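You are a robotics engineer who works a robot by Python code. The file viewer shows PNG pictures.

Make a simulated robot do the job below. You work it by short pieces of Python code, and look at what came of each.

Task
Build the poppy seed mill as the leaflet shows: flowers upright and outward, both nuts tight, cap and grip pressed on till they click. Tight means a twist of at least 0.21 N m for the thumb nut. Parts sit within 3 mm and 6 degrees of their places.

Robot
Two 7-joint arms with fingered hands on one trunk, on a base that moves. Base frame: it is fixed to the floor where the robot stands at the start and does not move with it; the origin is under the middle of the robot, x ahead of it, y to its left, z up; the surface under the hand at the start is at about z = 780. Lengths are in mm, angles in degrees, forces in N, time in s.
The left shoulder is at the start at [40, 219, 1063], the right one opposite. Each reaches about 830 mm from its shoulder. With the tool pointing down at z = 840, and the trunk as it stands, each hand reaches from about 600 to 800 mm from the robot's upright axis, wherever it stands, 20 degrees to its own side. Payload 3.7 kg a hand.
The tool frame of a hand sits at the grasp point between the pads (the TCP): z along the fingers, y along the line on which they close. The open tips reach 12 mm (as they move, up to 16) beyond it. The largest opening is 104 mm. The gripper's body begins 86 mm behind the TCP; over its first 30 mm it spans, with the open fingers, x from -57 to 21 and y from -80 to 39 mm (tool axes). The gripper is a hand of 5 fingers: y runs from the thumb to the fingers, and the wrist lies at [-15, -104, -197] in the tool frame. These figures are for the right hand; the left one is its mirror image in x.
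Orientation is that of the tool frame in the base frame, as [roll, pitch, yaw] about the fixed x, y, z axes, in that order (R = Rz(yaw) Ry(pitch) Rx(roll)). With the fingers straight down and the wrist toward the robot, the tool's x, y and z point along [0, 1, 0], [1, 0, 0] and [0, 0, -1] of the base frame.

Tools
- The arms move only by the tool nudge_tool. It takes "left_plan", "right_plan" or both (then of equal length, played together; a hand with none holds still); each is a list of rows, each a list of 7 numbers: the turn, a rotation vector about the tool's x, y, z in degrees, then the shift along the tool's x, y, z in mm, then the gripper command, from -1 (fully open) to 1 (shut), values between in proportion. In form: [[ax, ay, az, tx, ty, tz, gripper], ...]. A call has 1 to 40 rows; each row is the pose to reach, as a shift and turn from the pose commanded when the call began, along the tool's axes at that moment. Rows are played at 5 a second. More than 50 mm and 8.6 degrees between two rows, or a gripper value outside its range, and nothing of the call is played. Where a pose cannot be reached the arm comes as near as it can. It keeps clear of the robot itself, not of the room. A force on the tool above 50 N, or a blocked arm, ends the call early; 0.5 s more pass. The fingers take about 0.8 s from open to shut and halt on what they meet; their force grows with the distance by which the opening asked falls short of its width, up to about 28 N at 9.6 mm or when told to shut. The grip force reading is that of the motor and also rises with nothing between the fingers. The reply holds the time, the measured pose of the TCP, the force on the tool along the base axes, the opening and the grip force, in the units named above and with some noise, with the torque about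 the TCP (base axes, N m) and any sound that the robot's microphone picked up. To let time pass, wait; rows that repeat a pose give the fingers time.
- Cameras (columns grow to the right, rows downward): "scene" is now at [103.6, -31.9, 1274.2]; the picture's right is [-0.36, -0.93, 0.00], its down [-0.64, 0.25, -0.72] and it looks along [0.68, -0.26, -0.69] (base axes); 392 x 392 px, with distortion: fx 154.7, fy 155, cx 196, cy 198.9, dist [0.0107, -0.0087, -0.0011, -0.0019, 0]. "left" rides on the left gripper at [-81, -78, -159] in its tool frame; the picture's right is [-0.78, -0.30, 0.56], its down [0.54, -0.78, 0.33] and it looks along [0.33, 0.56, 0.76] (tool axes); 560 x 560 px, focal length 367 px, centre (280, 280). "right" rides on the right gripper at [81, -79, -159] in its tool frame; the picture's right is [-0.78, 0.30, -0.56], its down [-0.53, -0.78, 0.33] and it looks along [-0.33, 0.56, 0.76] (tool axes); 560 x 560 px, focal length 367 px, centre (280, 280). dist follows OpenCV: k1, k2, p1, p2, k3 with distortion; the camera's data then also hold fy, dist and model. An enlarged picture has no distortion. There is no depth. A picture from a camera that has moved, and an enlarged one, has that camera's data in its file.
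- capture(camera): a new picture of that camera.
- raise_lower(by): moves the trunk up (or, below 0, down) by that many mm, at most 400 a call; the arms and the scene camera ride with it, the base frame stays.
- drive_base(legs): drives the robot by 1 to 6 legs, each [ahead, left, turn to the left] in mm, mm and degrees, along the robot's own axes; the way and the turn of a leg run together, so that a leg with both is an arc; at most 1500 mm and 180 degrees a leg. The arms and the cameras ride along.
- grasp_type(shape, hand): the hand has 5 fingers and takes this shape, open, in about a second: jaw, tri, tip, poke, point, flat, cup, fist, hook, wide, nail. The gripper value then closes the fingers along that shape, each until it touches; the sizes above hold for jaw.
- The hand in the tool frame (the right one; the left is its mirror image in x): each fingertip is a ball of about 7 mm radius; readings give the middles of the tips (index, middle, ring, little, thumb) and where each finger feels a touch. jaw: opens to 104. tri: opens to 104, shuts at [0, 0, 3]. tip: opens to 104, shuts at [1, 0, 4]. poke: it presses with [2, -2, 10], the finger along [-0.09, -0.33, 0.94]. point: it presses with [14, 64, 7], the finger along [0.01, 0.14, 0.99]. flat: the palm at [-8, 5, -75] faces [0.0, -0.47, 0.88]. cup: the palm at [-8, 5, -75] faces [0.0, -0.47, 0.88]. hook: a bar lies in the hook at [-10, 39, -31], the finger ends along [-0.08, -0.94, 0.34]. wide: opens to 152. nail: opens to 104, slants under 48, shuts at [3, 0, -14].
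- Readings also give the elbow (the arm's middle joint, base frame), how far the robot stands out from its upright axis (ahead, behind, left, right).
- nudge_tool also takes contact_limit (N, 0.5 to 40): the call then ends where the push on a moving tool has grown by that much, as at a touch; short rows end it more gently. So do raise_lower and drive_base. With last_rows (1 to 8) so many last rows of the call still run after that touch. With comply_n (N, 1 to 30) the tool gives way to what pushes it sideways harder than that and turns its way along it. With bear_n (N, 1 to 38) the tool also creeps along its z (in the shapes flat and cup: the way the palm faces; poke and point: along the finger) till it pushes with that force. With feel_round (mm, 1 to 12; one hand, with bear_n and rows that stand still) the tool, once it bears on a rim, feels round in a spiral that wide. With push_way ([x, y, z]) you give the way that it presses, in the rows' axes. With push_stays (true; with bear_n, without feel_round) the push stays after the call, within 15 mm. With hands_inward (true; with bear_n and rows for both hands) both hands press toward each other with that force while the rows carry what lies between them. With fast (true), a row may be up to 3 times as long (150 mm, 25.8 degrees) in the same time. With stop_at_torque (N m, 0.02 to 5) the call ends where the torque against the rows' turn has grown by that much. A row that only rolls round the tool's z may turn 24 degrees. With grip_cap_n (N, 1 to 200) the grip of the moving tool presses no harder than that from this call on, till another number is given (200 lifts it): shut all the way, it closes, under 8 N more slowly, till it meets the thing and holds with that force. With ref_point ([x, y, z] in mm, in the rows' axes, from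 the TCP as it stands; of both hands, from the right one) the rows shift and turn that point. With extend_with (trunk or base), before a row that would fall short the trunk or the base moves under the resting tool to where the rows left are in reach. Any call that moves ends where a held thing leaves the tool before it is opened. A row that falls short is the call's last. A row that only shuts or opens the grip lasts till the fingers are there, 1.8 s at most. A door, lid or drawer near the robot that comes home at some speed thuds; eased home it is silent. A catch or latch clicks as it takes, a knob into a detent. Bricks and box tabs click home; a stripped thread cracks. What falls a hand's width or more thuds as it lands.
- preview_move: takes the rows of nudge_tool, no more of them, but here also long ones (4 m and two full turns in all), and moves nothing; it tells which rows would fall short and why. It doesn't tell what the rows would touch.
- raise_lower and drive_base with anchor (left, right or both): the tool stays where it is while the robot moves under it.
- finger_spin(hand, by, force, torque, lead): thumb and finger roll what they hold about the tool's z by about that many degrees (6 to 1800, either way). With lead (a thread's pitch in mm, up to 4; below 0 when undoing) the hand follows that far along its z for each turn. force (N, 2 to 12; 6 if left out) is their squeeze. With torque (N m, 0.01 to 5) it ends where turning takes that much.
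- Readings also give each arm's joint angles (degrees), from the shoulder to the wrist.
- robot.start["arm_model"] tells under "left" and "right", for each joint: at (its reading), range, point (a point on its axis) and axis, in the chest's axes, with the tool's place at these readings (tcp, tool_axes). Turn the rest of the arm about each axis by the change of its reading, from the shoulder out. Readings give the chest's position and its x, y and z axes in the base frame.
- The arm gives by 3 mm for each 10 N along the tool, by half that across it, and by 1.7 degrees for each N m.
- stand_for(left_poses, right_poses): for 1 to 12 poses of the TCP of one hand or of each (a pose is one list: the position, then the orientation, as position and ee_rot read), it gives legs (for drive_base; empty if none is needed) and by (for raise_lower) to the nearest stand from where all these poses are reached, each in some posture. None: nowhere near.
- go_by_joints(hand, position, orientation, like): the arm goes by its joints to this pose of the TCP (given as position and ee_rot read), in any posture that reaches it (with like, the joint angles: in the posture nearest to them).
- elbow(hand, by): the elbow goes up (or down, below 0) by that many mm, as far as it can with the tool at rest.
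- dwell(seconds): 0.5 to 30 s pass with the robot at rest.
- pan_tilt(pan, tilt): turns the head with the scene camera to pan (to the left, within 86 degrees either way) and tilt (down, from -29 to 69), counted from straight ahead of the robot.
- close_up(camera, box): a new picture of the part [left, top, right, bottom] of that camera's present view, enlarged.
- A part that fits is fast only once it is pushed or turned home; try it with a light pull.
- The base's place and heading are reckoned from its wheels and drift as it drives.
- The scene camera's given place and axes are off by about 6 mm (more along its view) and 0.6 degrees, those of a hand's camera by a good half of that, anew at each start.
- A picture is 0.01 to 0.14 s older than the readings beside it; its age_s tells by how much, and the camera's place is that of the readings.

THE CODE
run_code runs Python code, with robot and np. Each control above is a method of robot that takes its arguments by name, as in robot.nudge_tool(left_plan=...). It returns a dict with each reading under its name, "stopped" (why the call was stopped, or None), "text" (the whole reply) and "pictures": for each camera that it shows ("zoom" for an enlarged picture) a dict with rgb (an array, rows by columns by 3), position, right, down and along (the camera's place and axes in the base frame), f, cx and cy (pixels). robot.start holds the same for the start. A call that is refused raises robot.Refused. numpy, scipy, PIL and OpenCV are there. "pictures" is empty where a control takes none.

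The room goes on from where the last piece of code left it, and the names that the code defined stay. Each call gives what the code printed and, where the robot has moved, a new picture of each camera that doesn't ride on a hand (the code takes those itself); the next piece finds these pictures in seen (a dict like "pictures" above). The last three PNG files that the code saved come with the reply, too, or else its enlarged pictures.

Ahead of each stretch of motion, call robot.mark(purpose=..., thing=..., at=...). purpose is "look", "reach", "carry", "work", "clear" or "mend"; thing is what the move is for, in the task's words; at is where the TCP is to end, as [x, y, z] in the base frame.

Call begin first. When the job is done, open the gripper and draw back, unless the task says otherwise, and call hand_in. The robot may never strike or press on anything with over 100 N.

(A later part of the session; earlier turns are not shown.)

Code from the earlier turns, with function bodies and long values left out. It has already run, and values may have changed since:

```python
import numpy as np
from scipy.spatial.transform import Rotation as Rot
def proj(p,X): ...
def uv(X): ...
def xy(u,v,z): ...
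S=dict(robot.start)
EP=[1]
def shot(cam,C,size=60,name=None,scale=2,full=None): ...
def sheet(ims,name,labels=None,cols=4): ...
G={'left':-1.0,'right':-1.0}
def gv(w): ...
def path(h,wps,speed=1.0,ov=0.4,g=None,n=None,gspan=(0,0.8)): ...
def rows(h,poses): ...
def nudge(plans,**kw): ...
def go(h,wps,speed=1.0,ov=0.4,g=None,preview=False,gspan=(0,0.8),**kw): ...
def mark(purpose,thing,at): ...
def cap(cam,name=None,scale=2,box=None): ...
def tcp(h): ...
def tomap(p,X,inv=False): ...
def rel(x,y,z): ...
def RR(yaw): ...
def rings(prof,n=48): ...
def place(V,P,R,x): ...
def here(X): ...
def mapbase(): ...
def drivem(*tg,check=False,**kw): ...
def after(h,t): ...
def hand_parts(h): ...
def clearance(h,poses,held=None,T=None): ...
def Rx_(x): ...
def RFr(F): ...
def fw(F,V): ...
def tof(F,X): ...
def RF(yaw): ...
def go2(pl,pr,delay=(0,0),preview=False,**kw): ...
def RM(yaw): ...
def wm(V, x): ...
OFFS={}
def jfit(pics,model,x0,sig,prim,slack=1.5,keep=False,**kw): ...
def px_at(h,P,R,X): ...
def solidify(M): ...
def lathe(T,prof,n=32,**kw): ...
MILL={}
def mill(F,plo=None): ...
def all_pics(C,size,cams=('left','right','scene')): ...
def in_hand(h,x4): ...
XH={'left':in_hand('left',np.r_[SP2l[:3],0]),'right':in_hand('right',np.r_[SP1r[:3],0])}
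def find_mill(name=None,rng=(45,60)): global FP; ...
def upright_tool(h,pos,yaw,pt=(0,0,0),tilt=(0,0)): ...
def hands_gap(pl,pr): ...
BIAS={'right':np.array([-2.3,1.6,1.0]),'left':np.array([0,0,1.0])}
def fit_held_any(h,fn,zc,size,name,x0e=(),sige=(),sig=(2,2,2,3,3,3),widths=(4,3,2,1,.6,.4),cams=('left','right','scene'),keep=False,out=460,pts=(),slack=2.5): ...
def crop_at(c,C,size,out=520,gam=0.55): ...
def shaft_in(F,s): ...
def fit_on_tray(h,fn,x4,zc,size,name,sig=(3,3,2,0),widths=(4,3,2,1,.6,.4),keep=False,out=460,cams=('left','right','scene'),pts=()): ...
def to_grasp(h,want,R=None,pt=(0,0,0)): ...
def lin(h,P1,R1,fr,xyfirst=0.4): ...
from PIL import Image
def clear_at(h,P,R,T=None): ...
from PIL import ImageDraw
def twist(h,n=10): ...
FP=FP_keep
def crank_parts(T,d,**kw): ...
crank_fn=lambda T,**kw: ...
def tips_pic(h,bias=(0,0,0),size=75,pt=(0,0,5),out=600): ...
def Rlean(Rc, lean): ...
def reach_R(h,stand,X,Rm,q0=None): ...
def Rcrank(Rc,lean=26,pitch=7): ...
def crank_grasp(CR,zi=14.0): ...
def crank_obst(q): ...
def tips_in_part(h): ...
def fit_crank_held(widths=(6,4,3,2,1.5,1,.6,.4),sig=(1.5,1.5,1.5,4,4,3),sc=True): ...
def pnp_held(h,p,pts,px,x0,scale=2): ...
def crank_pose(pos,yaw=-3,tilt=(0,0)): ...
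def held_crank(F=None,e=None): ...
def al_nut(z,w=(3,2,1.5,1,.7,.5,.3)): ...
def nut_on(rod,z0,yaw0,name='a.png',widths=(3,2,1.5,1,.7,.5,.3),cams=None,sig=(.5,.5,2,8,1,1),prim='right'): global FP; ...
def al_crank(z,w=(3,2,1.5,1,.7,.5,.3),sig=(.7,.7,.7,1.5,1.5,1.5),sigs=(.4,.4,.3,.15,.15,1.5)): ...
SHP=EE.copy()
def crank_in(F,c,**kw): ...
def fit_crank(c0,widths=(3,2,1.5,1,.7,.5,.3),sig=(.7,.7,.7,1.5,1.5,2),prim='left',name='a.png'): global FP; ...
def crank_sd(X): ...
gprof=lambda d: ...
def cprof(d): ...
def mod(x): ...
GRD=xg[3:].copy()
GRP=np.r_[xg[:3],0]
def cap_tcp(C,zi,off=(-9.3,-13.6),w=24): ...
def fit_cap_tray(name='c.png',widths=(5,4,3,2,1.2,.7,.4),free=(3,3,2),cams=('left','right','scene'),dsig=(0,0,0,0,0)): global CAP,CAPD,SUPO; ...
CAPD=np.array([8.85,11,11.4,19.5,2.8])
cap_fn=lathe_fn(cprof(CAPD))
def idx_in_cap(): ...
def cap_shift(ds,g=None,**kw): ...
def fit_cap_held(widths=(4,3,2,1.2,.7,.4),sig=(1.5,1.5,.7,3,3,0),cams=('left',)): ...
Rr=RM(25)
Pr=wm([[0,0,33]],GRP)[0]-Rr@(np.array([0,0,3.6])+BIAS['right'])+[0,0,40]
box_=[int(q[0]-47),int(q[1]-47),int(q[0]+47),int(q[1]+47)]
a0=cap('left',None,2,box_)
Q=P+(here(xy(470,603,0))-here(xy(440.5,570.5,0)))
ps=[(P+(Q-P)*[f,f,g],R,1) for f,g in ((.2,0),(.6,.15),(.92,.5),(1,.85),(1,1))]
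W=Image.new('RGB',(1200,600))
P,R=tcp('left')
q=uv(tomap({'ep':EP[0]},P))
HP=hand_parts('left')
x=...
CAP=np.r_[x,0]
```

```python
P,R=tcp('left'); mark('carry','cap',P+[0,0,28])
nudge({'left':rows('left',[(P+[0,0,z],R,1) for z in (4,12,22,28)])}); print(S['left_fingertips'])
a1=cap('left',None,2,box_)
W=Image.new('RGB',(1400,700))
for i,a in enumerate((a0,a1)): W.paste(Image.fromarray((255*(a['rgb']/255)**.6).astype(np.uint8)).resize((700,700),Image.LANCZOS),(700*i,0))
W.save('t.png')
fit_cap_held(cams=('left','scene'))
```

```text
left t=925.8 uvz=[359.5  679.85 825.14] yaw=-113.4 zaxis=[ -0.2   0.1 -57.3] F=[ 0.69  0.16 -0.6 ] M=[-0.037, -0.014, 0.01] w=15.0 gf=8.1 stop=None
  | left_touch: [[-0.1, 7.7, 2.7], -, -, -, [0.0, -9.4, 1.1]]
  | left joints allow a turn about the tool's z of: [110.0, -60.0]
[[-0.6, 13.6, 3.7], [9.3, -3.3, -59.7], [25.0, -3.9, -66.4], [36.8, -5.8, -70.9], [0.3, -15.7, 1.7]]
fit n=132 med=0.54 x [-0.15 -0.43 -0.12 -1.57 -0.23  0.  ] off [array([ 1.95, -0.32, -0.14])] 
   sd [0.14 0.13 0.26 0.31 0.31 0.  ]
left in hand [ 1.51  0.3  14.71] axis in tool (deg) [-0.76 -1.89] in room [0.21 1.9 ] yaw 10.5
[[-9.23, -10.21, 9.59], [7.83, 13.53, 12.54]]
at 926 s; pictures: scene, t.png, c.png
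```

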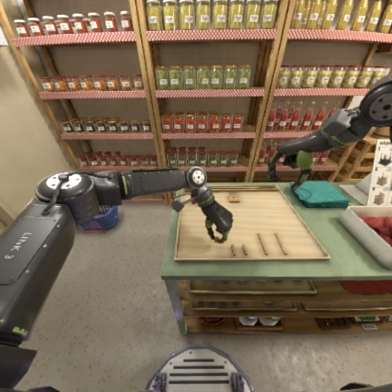

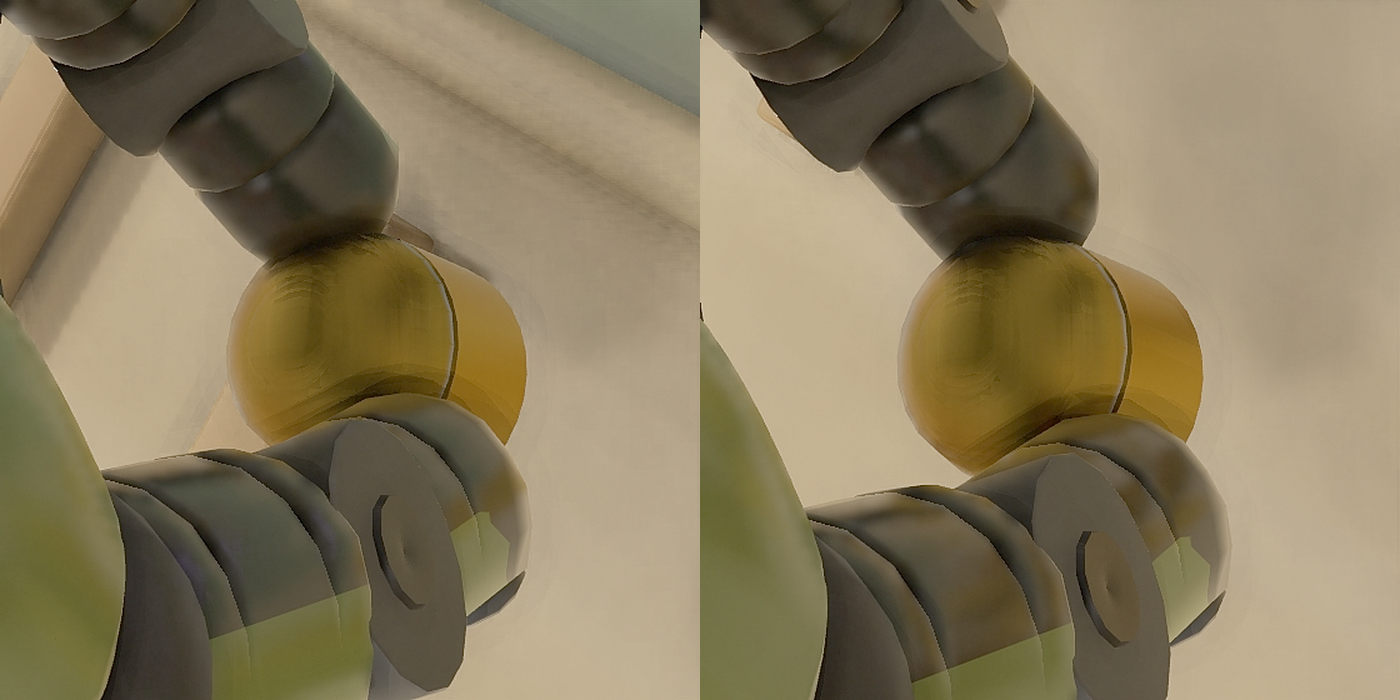

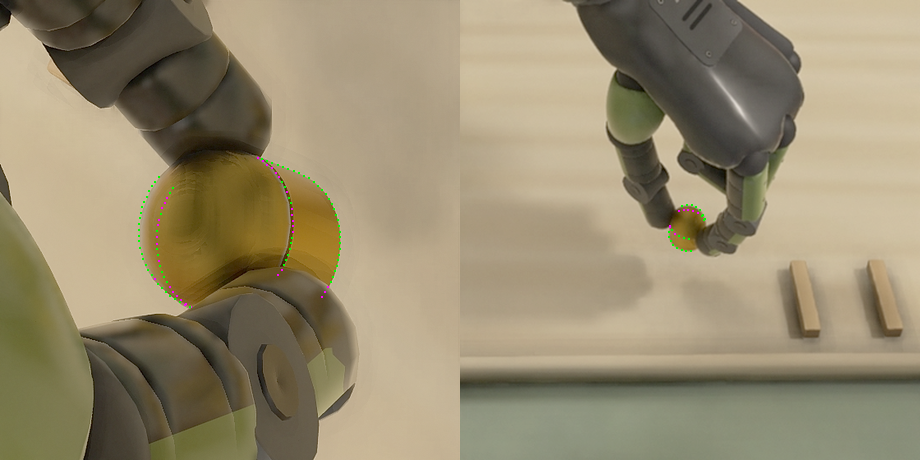

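```python
P,R=tcp('left'); Pl=rel(480,230,1060)
pl=path('left',[(P+[0,0,30],R,0.8,0.7),(Pl,RR(-25),0.9,0.7)])
pr=path('right',[(Pr+[0,0,30],Rr,0.8,0.5),(Pr,Rr,0.7,0.6)],g=gv(48))
print(len(pl),len(pr),hands_gap(pl,[(*tcp('right'),0)]*6+pr)); go2(pl,pr,delay=(0,6),preview=True)
mark('reach','grip',Pr-[0,0,40])
go2(pl,pr,delay=(0,6))
grip_fn=lambda T,**kw:[lathe(T,pr_,**kw) for pr_ in gprof(GRD)]+[lathe(T,[(GRD[5],GRD[6])],**kw)]
HP=hand_parts('right')+hand_parts('left')
pics=all_pics(wm([[0,0,25]],GRP)[0],80)
x=jfit(pics,lambda x:solidify([lathe(lambda V:wm(V,np.r_[x[:3],0]),pr_,grp=str(i)) for i,pr_ in enumerate(gprof(x[3:]))]+[lathe(lambda V:wm(V,np.r_[x[:3],0]),[(x[8],x[9])],grp='1')]+HP),np.r_[GRP[:3],GRD],np.r_[3,3,2,.3,1,.3,1,1,1,1.5],'right',slack=3,name='g.png',widths=(6,4,3,2,1.2,.7,.4),size=480)
fit_cap_held()
```

```text
24 18 115.1
24 every row is in reach
left t=931.8 uvz=[ 348.1   977.98 1059.3 ] yaw=-14.2 zaxis=[  0.   -0.2 -57.3] F=[-0.18  0.47  0.5 ] M=[0.006, 0.013, 0.0] w=13.5 gf=8.1 stop=None
right t=931.8 uvz=[582.53 805.94 863.47] yaw=35.4 zaxis=[ -0.1  -0.2 -57.3] F=[-0.32 -0.01  0.  ] M=[-0.013, 0.006, 0.05] w=47.8 gf=0.1 stop=None
  | left_touch: [[-0.3, 7.0, 3.1], -, -, -, [1.0, -10.1, 3.2]]
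  | left joints allow a turn about the tool's z of: [110.0, -150.0]
  | right joints allow a turn about the tool's z of: [60.0, -30.0]
fit n=373 med=0.43 x [717.3  683.54 786.29  10.93  20.55  15.    27.72  37.6    7.99  44.05] off [array([-1.38,  0.14, -1.8 ]), array([ 0.74,  2.13, -3.35])] 
   sd [0.49 0.21 1.08 0.06 0.13 0.07 0.17 0.19 0.04 0.22]
fit n=97 med=0.34 x [ 0.06 -0.65  0.03 -2.14  0.78  0.  ] off [] 
   sd [0.11 0.12 0.23 0.31 0.28 0.  ]
left in hand [ 1.65 -0.   14.72] axis in tool (deg) [-1.3 -4.1] in room [-4.31 -0.03] yaw 109.6
[[-9.64, -9.63, 8.84], [6.65, 12.05, 11.46]]
at 932 s; pictures: scene, g.png, c.png
```

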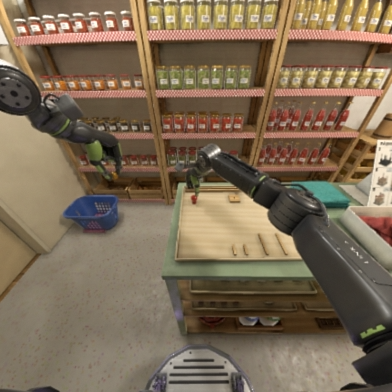

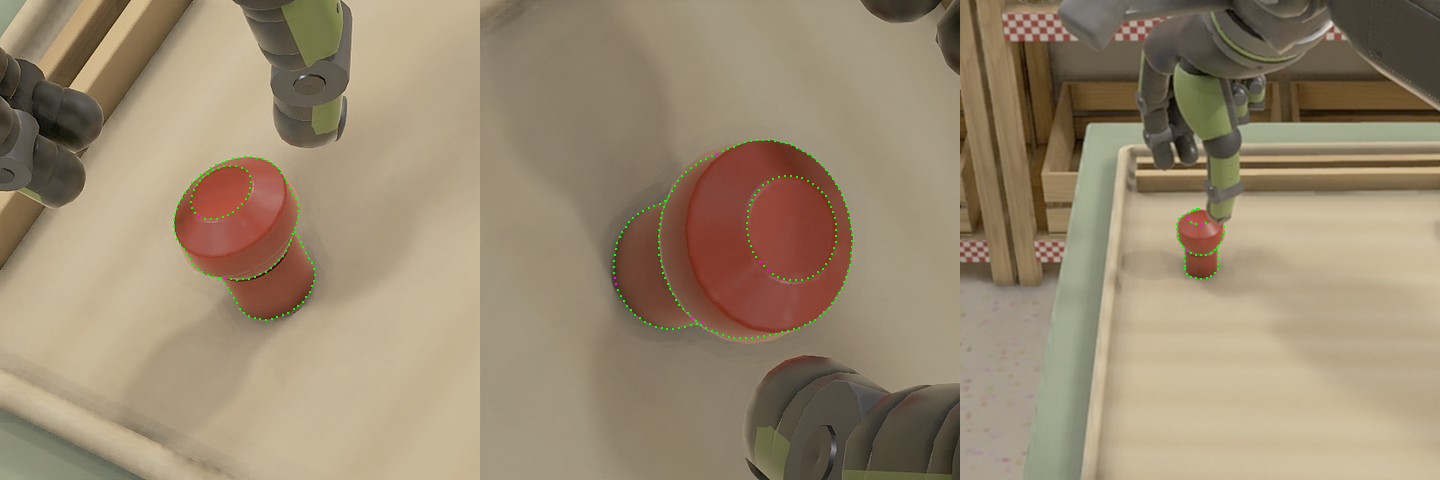

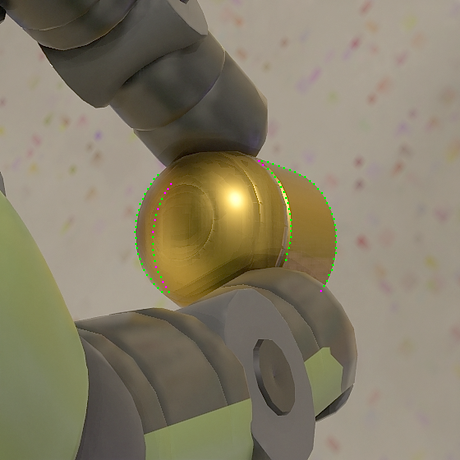

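```python
GRP=np.r_[x[:3],0]; GRD=np.array([10.95,20.5,15.0,27.8,37.6,8.0,44.0])
def grip_fn(T,**kw): return [lathe(T,pr_,grp=str(i),**kw) for i,pr_ in enumerate(gprof(GRD))]+[lathe(T,[(GRD[5],GRD[6])],grp='1',**kw)]
XH['right']=in_hand('right',GRP)
Pg,Rg=to_grasp('right',np.array([0,0,3.5])+BIAS['right'],RM(25),pt=(0,0,33))
ps=lin('right',Pg,Rg,(0.22,0.52,0.8,0.95,1.0))
mark('reach','grip',Pg)
nudge({'right':rows('right',ps)},contact_limit=3)
GRP=fit_on_tray('right',grip_fn,GRP,(0,0,25),80,'g.png',sig=(2,2,2,0),widths=(4,3,2,1.2,.7,.4))
print('band middle in tool',np.round(XH['right'][:3]+Rx_(XH['right'])@[0,0,33]-BIAS['right'],2),S['right_fingertips'])
```

```text
right t=933.9 uvz=[582.82 806.78 826.15] yaw=35.5 zaxis=[  0.2   0.4 -57.3] F=[-0.26 -0.42 -0.3 ] M=[-0.052, 0.023, 0.02] w=47.8 gf=0.1 stop=None
  | left_touch: [[0.3, 7.7, 3.4], -, -, -, [0.9, -10.6, 2.9]]
  | right joints allow a turn about the tool's z of: [50.0, -30.0]
fit n=344 med=0.50 x [717.56 684.58 785.37   0.  ] off [array([-1.37, -0.89, -0.88]), array([-0.46,  0.3 , -1.51])] 
   sd [0.06 0.03 0.1  0.  ]
right origin in tool [-3.37  0.81 40.77] x axis in tool 114.9
band middle in tool [-1.24 -0.55  4.87] [[9.6, 31.1, 3.8], [-7.5, 31.7, 3.9], [-24.6, -6.5, -56.2], [-36.2, -8.0, -61.6], [0.4, -32.3, 2.4]]
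at 934 s; pictures: scene, g.png
```

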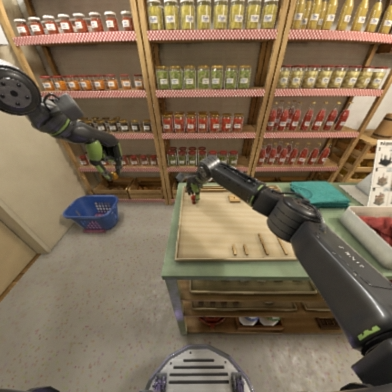

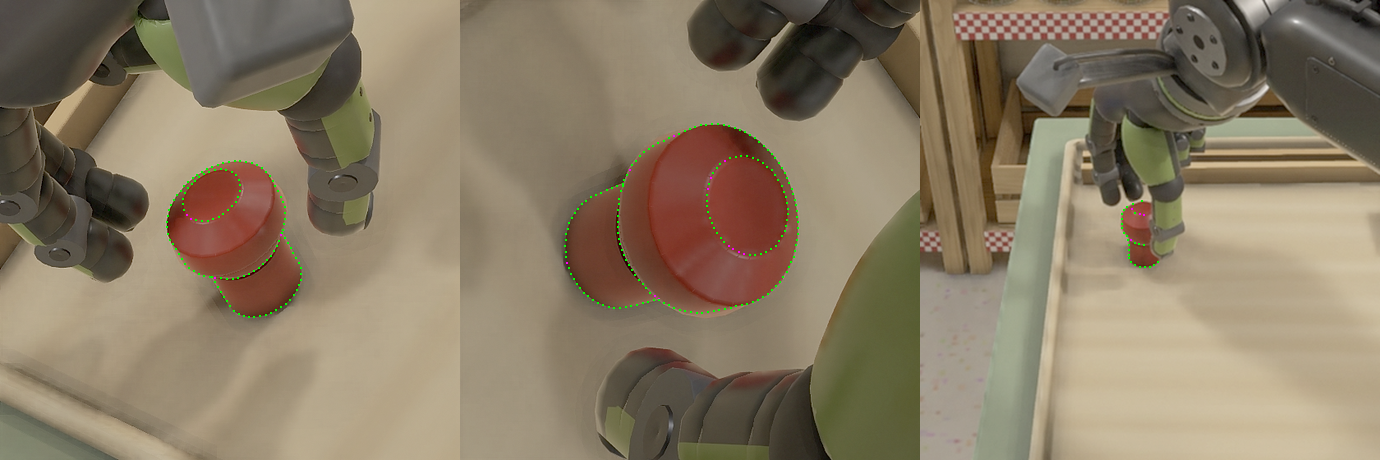

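```python
nudge({'right':[[0,0,0,-1.6,-1.3,1.5,gv(38)],[0,0,0,-1.6,-1.3,1.5,gv(33)],[0,0,0,-1.6,-1.3,1.5,1.0]]},grip_cap_n=12); print(S['right_fingertips'])
XH['right'][:3]-=[-1.6,-1.3,1.5]
def fit_grip_held(widths=(4,3,2,1.2,.7,.4),cams=('left','right','scene'),sig=(1.5,1.5,1.5,3,3,0)):
    fit_held_any('right',lambda T,e:grip_fn(T),(0,0,30),80,'g.png',sig=sig,widths=widths,cams=cams); print('band middle in tool',np.round(XH['right'][:3]+Rx_(XH['right'])@[0,0,33]-BIAS['right'],2))
fit_grip_held()
```

```text
right t=935.8 uvz=[581.32 805.79 824.23] yaw=35.5 zaxis=[  0.2   0.4 -57.3] F=[ 0.21  0.29 -0.6 ] M=[0.004, -0.009, 0.0] w=26.2 gf=12.4 stop=None
  | left_mean force: [-0.11, -0.07, -0.65]
  | left_touch: [[0.5, 7.4, 3.4], -, -, -, [1.0, -10.3, 3.3]]
  | right_mean force: [-0.13, -0.33, 0.3]
  | right_touch: [[7.4, 13.4, 4.5], [-8.1, 13.9, 3.5], -, -, [0.9, -14.4, 2.5]]
  | right joints allow a turn about the tool's z of: [60.0, -30.0]
[[8.9, 17.8, 3.9], [-9.2, 19.1, 2.7], [-25.7, -7.2, -60.1], [-36.0, -7.8, -65.4], [-0.2, -19.8, 1.6]]
fit n=238 med=0.45 x [-0.68 -0.81 -0.23 -0.2  -0.97  0.  ] off [array([ 0.57, -2.73, -1.66]), array([ 0.03, -1.02, -0.33])] 
   sd [0.07 0.06 0.14 0.06 0.07 0.  ]
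right in hand [-2.76  1.72 39.04] axis in tool (deg) [ 0.81 -0.39] in room [-0.98 -0.01] yaw 10.6
band middle in tool [-0.3  -0.1   3.14]
at 936 s; pictures: scene, g.png
```

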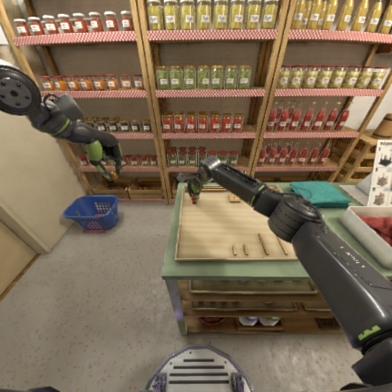

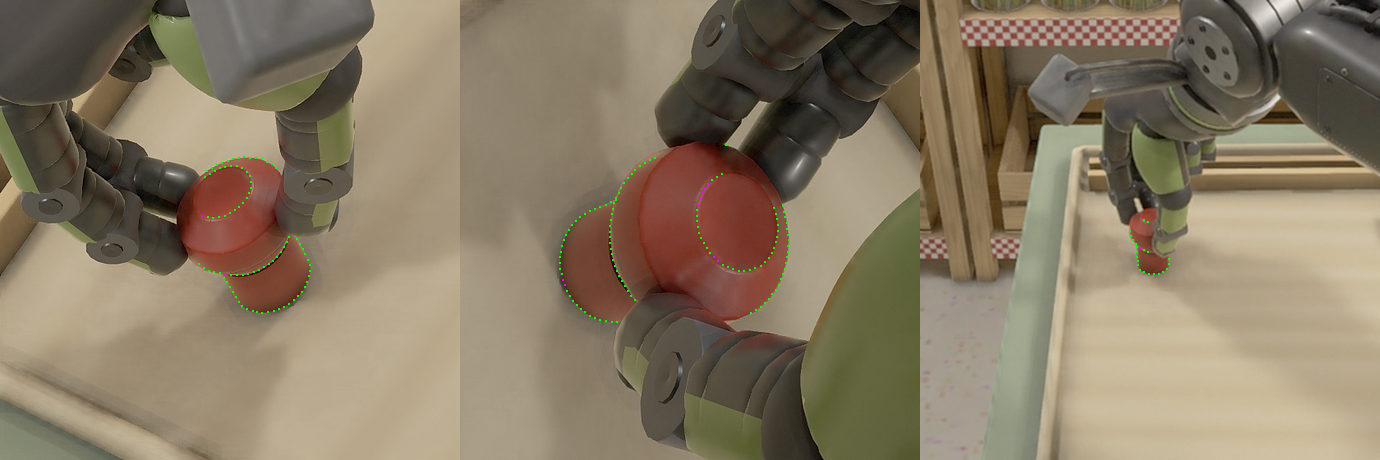

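```python
P,R=tcp('right'); Pr=rel(465,-235,1075)
wps=[(P+[0,0,45],R,0.7,0.5),(Pr,RR(20),0.9,0.5)]
mark('carry','grip',Pr)
go('right',wps)
fit_grip_held(cams=('right',)); fit_cap_held()
ok=S['right_grip_width']>20 and S['left_grip_width']>11
tg=(42,-690,0.5)
if ok:
    mark('carry','cap and grip',after('left',tg))
    drivem(tg)
    find_mill('m.png'); print(mapbase(),FP)
    fit_grip_held(cams=('right',)); fit_cap_held()
```

```text
right t=940.3 uvz=[ 423.33  519.24 1075.81] yaw=31.3 zaxis=[ -0.2  -0.1 -57.3] F=[-0.59  0.42 -0.4 ] M=[0.007, -0.019, 0.03] w=23.7 gf=11.9 stop=None
  | left_touch: [[-0.4, 6.2, 2.5], -, -, -, [0.1, -10.3, 3.2]]
  | right_touch: [[6.9, 14.2, 3.9], [-8.4, 13.9, 4.1], -, -, [0.4, -15.1, 2.8]]
  | right joints allow a turn about the tool's z of: [140.0, -100.0]
fit n=124 med=0.43 x [-0.23  0.1   0.24  0.43 -1.46  0.  ] off [] 
   sd [0.08 0.06 0.15 0.07 0.07 0.  ]
right in hand [-3.1   2.61 39.26] axis in tool (deg) [ 1.03 -1.9 ] in room [-1.99 -0.05] yaw 6.4
band middle in tool [-0.51 -0.08  3.38]
fit n=92 med=0.36 x [-0.73 -0.67 -0.67 -0.53  1.34  0.  ] off [] 
   sd [0.12 0.12 0.24 0.32 0.29 0.  ]
left in hand [ 0.79 -0.48 14.03] axis in tool (deg) [-0.48 -5.28] in room [-5.2   1.09] yaw 109.6
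[[-7.67, -9.29, 9.27], [6.82, 12.84, 12.13]]
legs [[-2.7, -1358.2, 0.3]] umax 42
-> [  51.25 -622.13    1.8 ] t 947.3 stopped None
  | left_touch: [[0.4, 6.4, 2.2], -, -, -, [0.8, -10.8, 2.1]]
  | right_touch: [[7.3, 13.9, 3.8], [-7.9, 14.4, 4.5], -, -, [0.6, -15.3, 2.5]]
coarse [ 0.73 -9.   12.    0.  ]
coarse [ 0.85  1.   -1.5  -1.  ]
fit n=1914 med=0.29 x [ 787.31 -502.31  794.08    8.56    0.15   -0.02] off [array([-0.14, -1.37, -0.13]), array([0.79, 0.55, 0.39])] 
   sd [0.22 0.05 0.14 0.02 0.02 0.02]
base on map [  56.07 -636.61    2.03]
[  56.07 -636.61    2.03] [ 787.31 -502.31  794.08    8.56    0.15   -0.02]
fit n=123 med=0.50 x [ 0.09  0.15 -0.3  -0.43  1.48  0.  ] off [] 
   sd [0.08 0.07 0.15 0.07 0.08 0.  ]
right in hand [-2.89  1.96 38.98] axis in tool (deg) [ 0.8  -0.37] in room [-0.47  0.62] yaw 7.4
band middle in tool [-0.43  0.15  3.08]
fit n=96 med=0.39 x [1.34 0.72 1.26 1.8  0.86 0.  ] off [] 
   sd [0.11 0.11 0.22 0.31 0.29 0.  ]
left in hand [ 1.86  0.08 15.3 ] axis in tool (deg) [ 1.24 -4.27] in room [-3.9   2.41] yaw 111.1
[[-8.47, -8.0, 10.73], [7.01, 13.81, 13.95]]
at 947 s; pictures: scene, m.png, g.png, c.png
```

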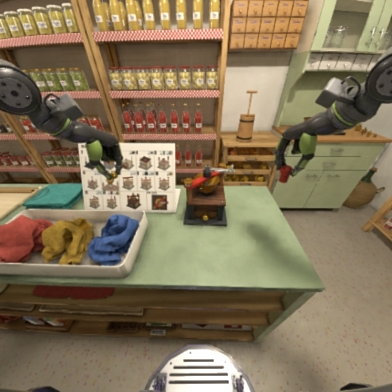

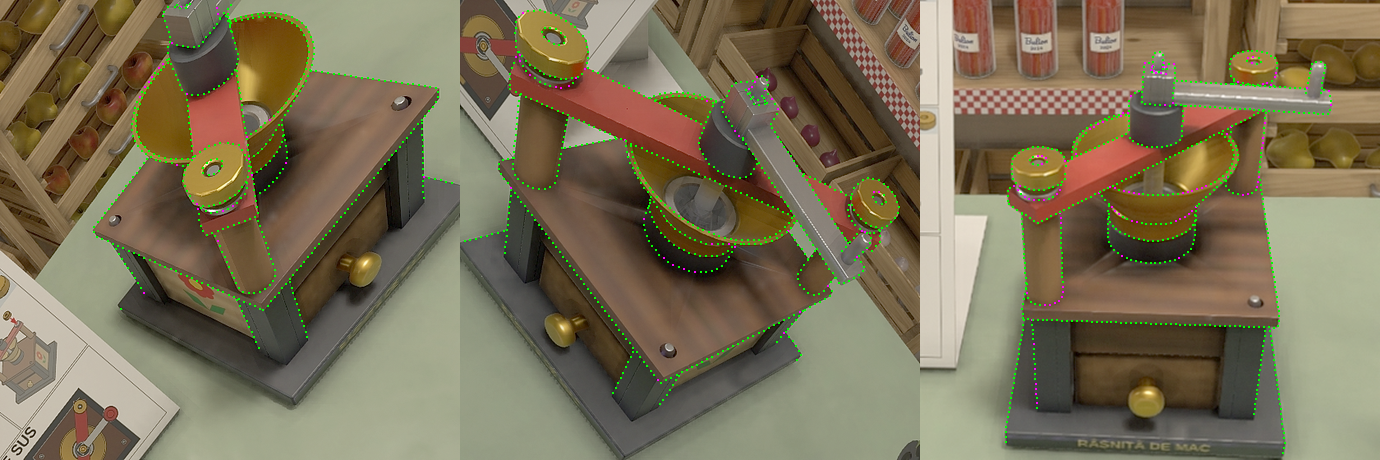

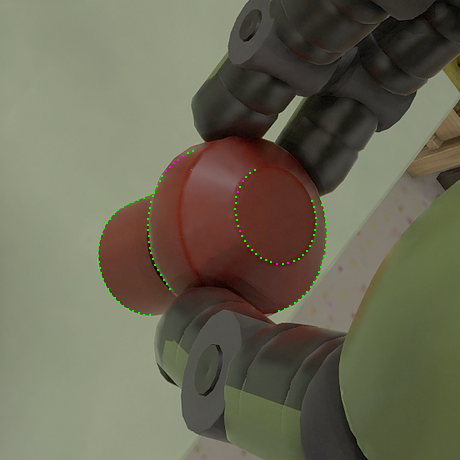

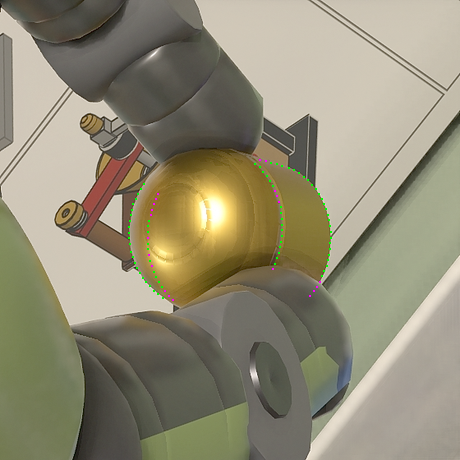

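```python
XH['left'][:3]=[0.5,-0.8,12.5]
TIP=SHP[:3]+Rot.from_rotvec(np.radians([SHP[3],SHP[4],0])).as_matrix()@[0,0,130.4]; print(TIP)
Ph,Rh=upright_tool('left',[TIP[0],TIP[1],232],-22)
Po,Ro=fw(FP,(-105,-150,280)),RF(40)
pl=path('left',[(Ph+[0,0,18],Rh,0.7,0.5),(Ph,Rh,0.6,0.6)]); pr=path('right',[(Po,Ro,0.5)])
print(len(pl),len(pr),hands_gap(pl,pr),px_at('right',Po,Ro,fw(FP,[[0,0,225]]))); clearance('left',pl); clearance('right',pr,held=place(rings([(15,44),(11,0)],8),np.zeros(3),np.eye(3),XH['right'])); go2(pl,pr,preview=True)
print(clear_at('left',*upright_tool('left',[TIP[0],TIP[1],213],-22)))
```

```text
[ -0.63  -0.59 223.13]
18 7 47.6 [[263. 151. 307.]]
clearance {('hand', 'shaft'): (10.3, 18), ('hand', 'crank'): (20.6, 18)}
clearance {}
18 every row is in reach
{'shaft': -1.8, 'collar': 21.8, 'crank': 1.7}
at 947 s; pictures: scene
```

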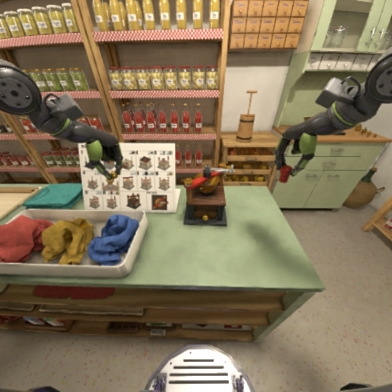

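```python
mark('carry','cap',Ph)
go2(pl,pr)
def cap_parts(T,d,**kw):
    pr_=cprof(d); return [lathe(T,pr_[0],grp='a',**kw),lathe(T,pr_[1],grp='b',**kw)]
cap_fn=lambda T,**kw:cap_parts(T,CAPD,**kw)
def held_grip():
    P,R=tcp('right'); return [dict(m,nofit=True) for m in grip_fn(lambda V:place(V,P,R,XH['right']))]
fit_grip_held(cams=('right',))
def al_cap(z,w=(3,2,1.5,1,.7,.5,.3),sig=(1,1,1,2,2,0),dsig=(0,0,0,0,0)):
    global FP,CAPD,SHP
    h='left'; P,R=tcp(h); HP=hand_parts('left')+hand_parts('right'); HG=held_grip(); x0=XH[h].copy(); R0=Rx_(x0); zc=np.array([0,0,8.]); sh=MILL.pop('shaft')
    def full(y):
        Rn=R0@Rot.from_rotvec(np.radians(y[3:6])).as_matrix(); return np.r_[x0[:3]+R0@zc+y[:3]-Rn@zc,np.degrees(Rot.from_matrix(Rn).as_rotvec())]
    pics=all_pics(fw(FP,[0,0,z]),50)+all_pics(fw(FP,[0,-15,170]),220)
    try: x=jfit(pics,lambda x:solidify(mill(x[:6])+cap_parts(lambda V:place(V,P,R,full(x[6:12])),x[12:17])+shaft_in(x[:6],x[17:])+[dict(m) for m in HG]+HP),np.r_[FP[:4],0,0,np.zeros(6),CAPD,SHP],np.r_[3,3,2,.5,.15,.15,sig,dsig,.4,.4,.3,.1,.1,0],h,slack=3,name='a.png',widths=w,size=460,cols=3)
    finally: MILL['shaft']=sh
    FP=x[:6].copy(); XH[h]=full(x[6:12]); CAPD=x[12:17].copy(); s=x[17:]; tip=s[:3]+Rot.from_rotvec(np.radians([s[3],s[4],0])).as_matrix()@[0,0,130.4]
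    b=tof(FP,place(np.zeros((1,3)),P,R,XH[h]))[0]; A=RFr(FP).T@R@Rx_(XH[h]); print('cap',np.round(b,2),'lean',np.round(57.3*A[:2,2],2),'tip',np.round(tip,2),'off',np.round(b[:2]-tip[:2],2),'in hand',np.round(XH[h][:3],2),np.round(CAPD,2)); return b,tip
b,tip=al_cap(230,(4,3,2,1.5,1,.7,.5,.3),sig=(1.5,1.5,1.5,3,3,0),dsig=(.3,1,1,1,1))
```

```text
left t=952.0 uvz=[ 789.93 -502.74 1039.16] yaw=-13.3 zaxis=[ -3.7   2.2 -57.1] F=[-0.65  0.29 -0.6 ] M=[0.048, -0.014, -0.01] w=15.9 gf=7.7 stop=None
right t=952.0 uvz=[ 705.52 -667.3  1071.67] yaw=48.1 zaxis=[  0.    0.  -57.3] F=[-0.11 -0.26 -0.2 ] M=[0.004, -0.009, -0.02] w=24.6 gf=11.7 stop=None
  | left_touch: [[-0.4, 8.5, 2.9], -, -, -, [0.1, -9.3, 3.1]]
  | right_touch: [[6.4, 14.4, 4.9], [-7.6, 14.1, 4.6], -, -, [-0.2, -15.0, 2.4]]
  | left joints allow a turn about the tool's z of: [30.0, -50.0]
  | right joints allow a turn about the tool's z of: [150.0, -80.0]
fit n=122 med=0.42 x [-0.4  -0.24  0.2  -0.18 -0.17  0.  ] off [] 
   sd [0.08 0.07 0.15 0.06 0.08 0.  ]
right in hand [-3.42  1.76 39.18] axis in tool (deg) [ 1.03 -0.45] in room [-1.1   0.32] yaw 23.2
band middle in tool [-0.82 -0.1   3.29]
fit n=3134 med=0.34 x [ 787.75 -501.43  793.4     8.52    0.16   -0.17    1.33    1.32    2.19    3.82    3.77    0.      8.68    9.55   11.66   18.19    3.2    -0.5    -1.25
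   92.56   -0.06   -0.08   -2.09] off [array([-0.07,  0.64,  0.06]), array([ 0.43, -0.54,  0.45])] 
   sd [0.04 0.03 0.08 0.02 0.01 0.02 0.09 0.06 0.12 0.63 0.38 0.   0.07 0.12 0.38 0.21 0.55 0.19 0.18 0.08 0.08 0.09 0.  ]
cap [  2.28   0.35 231.14] lean [2.94 4.67] tip [ -0.69  -1.12 222.96] off [2.97 1.47] in hand [ 1.1   0.36 14.65] [ 8.68  9.55 11.66 18.19  3.2 ]
at 952 s; pictures: scene, g.png, a.png
```

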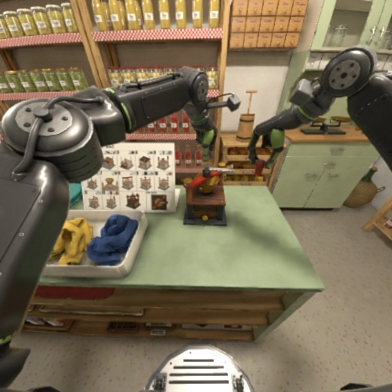

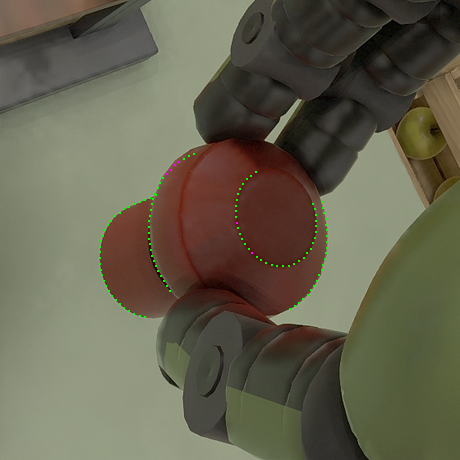

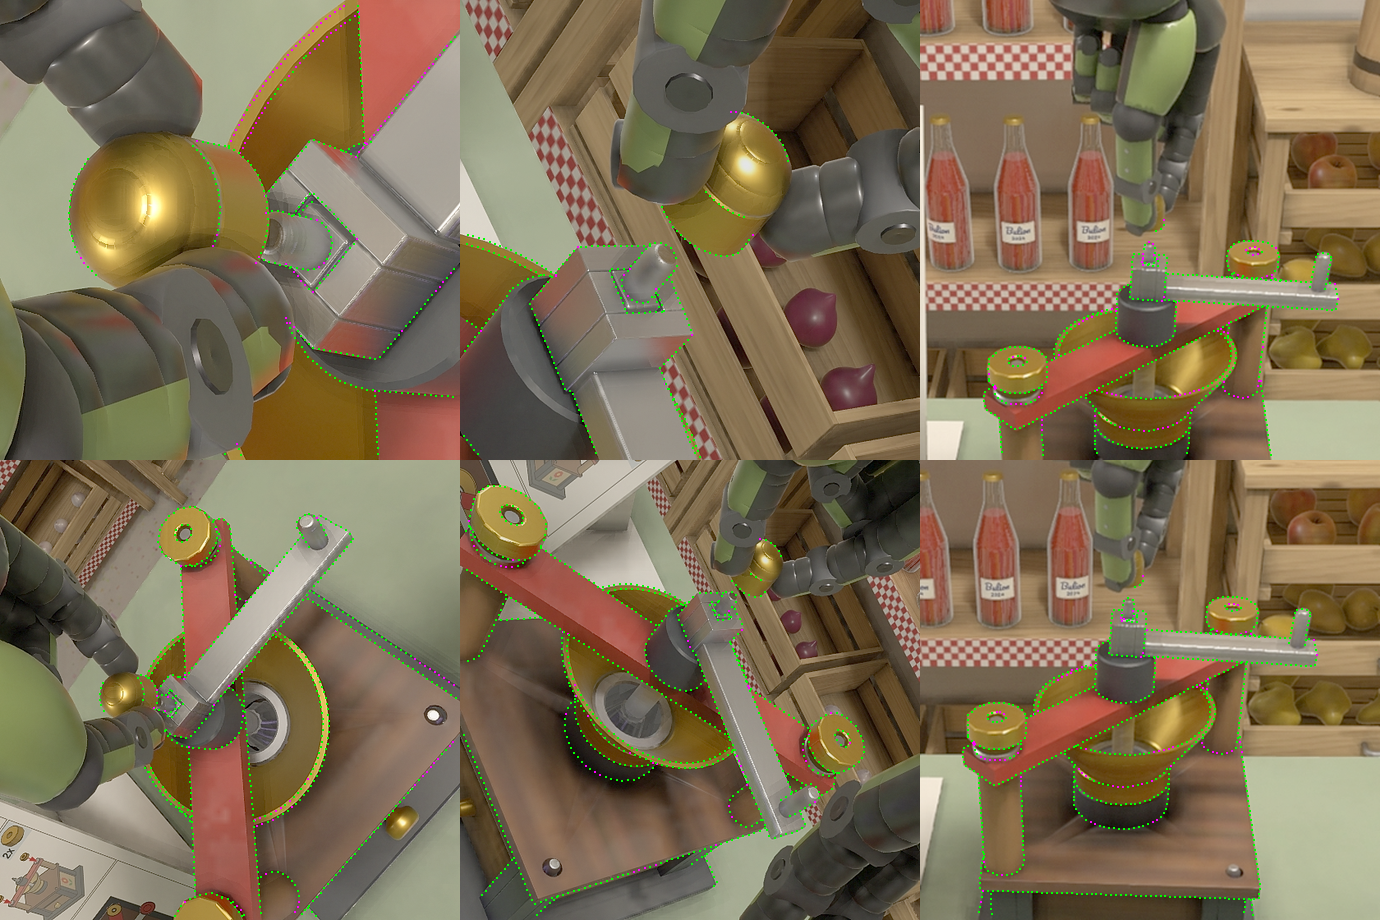

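```python
b,tip=al_cap(230,(1.5,1,.7,.5,.3,.3),sig=(1.5,1.5,1.5,6,6,0),dsig=(.3,1,1,1,1))
P,R=tcp('left'); ims=[]
for c in ('left','right'):
    p=shot(c,fw(FP,[1,0,234]),35); k=800/p['rgb'].shape[0]; im=Image.fromarray((255*(p['rgb']/255)**.6).astype(np.uint8)).resize((800,800),Image.LANCZOS); d=ImageDraw.Draw(im); o=OFFS.get(('left',c),np.zeros(3))
    for r_,z_ in ((CAPD[0],0.5),(CAPD[0],CAPD[1]),(CAPD[4],CAPD[3])):
        for q in proj(p,place(rings([(r_,z_)],60),P,R,XH['left'])+o)*k: d.ellipse([q[0]-1,q[1]-1,q[0]+1,q[1]+1],fill=(0,255,0))
    ims.append(im)
sheet(ims,'t.png',cols=2)
```

```text
fit n=3142 med=0.35 x [ 787.73 -501.44  793.44    8.51    0.15   -0.17   -0.11   -0.06   -0.08    0.63    0.43    0.      8.6     9.42   12.     18.17    3.19   -0.52   -1.28
   92.6    -0.06   -0.09   -2.09] off [array([-0.04,  0.66,  0.01]), array([ 0.5 , -0.52,  0.37])] 
   sd [0.04 0.03 0.08 0.02 0.01 0.02 0.09 0.06 0.12 0.62 0.4  0.   0.07 0.11 0.31 0.18 0.43 0.19 0.19 0.09 0.08 0.09 0.  ]
cap [  2.14   0.18 231.18] lean [3.46 5.21] tip [ -0.73  -1.15 223.  ] off [2.87 1.33] in hand [ 0.88  0.26 14.57] [ 8.6   9.42 12.   18.17  3.19]
at 952 s; pictures: a.png, t.png
```

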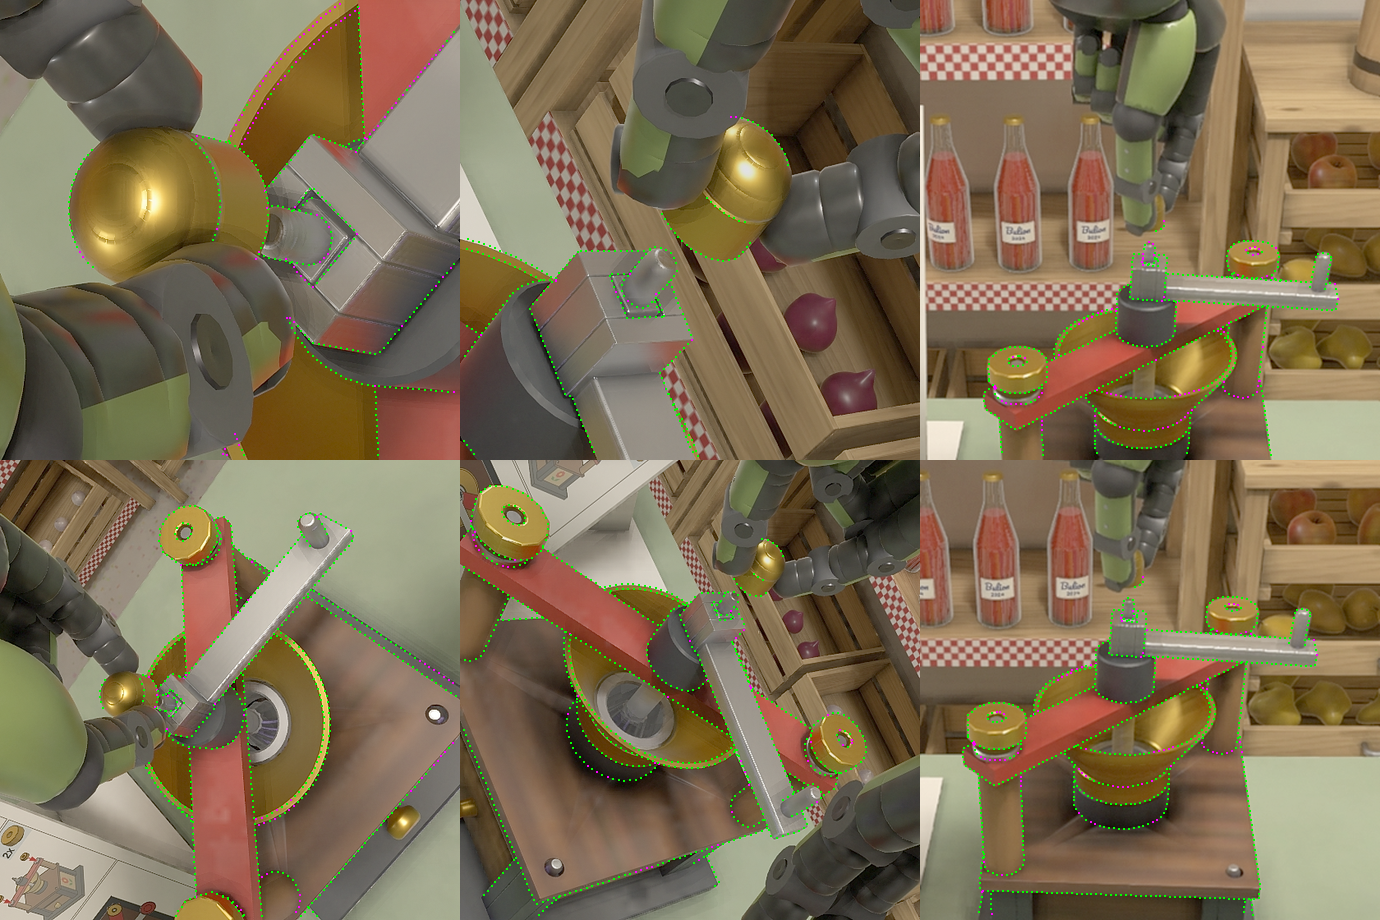

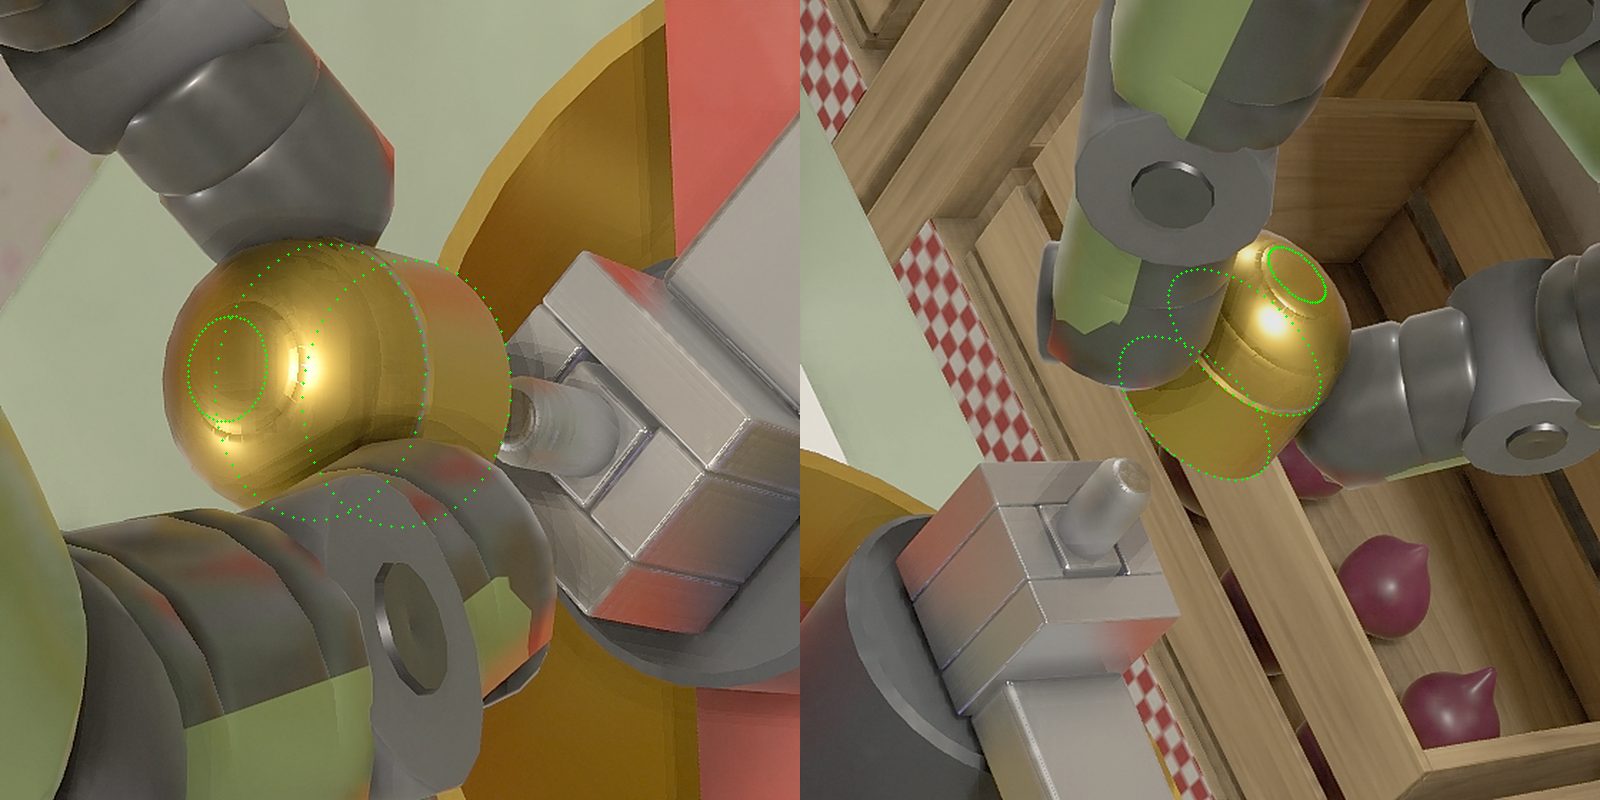

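```python
def move_part(h,b,target,lean_fix=(0,0),fr=(0.55,1.0),**kw):
    """shift the held part's origin from b to target (frame axes), taking lean_fix (deg, frame x and y) out about that origin"""
    P,R=tcp(h); O=place(np.zeros((1,3)),P,R,XH[h])[0]; d=RFr(FP)@(np.array(target,float)-b); rv=RFr(FP)@np.radians([lean_fix[1],-lean_fix[0],0]); ps=[]
    for f in fr:
        Q=Rot.from_rotvec(rv*f).as_matrix(); ps.append((O+d*f+Q@(P-O),Q@R,G[h]))
    return nudge({h:rows(h,ps)},**kw)
move_part('left',b,[tip[0]+0.4,tip[1]+0.2,225.5],lean_fix=(3.0,4.6),contact_limit=2)
b,tip=al_cap(225,(3,2,1.5,1,.7,.5,.3),sig=(1,1,1,3,3,0))
```

```text
left t=952.9 uvz=[ 785.68 -506.59 1032.49] yaw=-13.2 zaxis=[ -1.6   7.4 -56.8] F=[-0.2   0.24 -0.6 ] M=[-0.017, 0.015, -0.02] w=15.9 gf=8.1 stop=None
  | left_touch: [[0.1, 6.9, 2.4], -, -, -, [-0.5, -9.5, 2.6]]
  | right_touch: [[6.1, 13.8, 4.5], [-7.9, 14.7, 4.1], -, -, [-0.1, -15.2, 3.0]]
  | left joints allow a turn about the tool's z of: [30.0, -50.0]
fit n=3143 med=0.34 x [ 786.71 -503.68  793.71    8.53    0.17   -0.25   -0.39   -0.4    -0.73   -1.79   -0.53    0.      8.6     9.42   12.     18.17    3.19   -0.58   -1.26
   92.67   -0.06   -0.08   -2.09] off [array([1.01, 2.78, 0.03]), array([1.3 , 1.7 , 0.27])] 
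   sd [0.04 0.03 0.06 0.02 0.01 0.02 0.06 0.06 0.11 0.27 0.23 0.   0.   0.   0.   0.   0.   0.2  0.19 0.14 0.09 0.09 0.  ]
cap [ -0.66   0.15 225.13] lean [-0.93 -0.57] tip [ -0.76  -1.12 223.07] off [0.1  1.27] in hand [ 0.69  0.03 13.85] [ 8.6   9.42 12.   18.17  3.19]
at 953 s; pictures: scene, a.png
```

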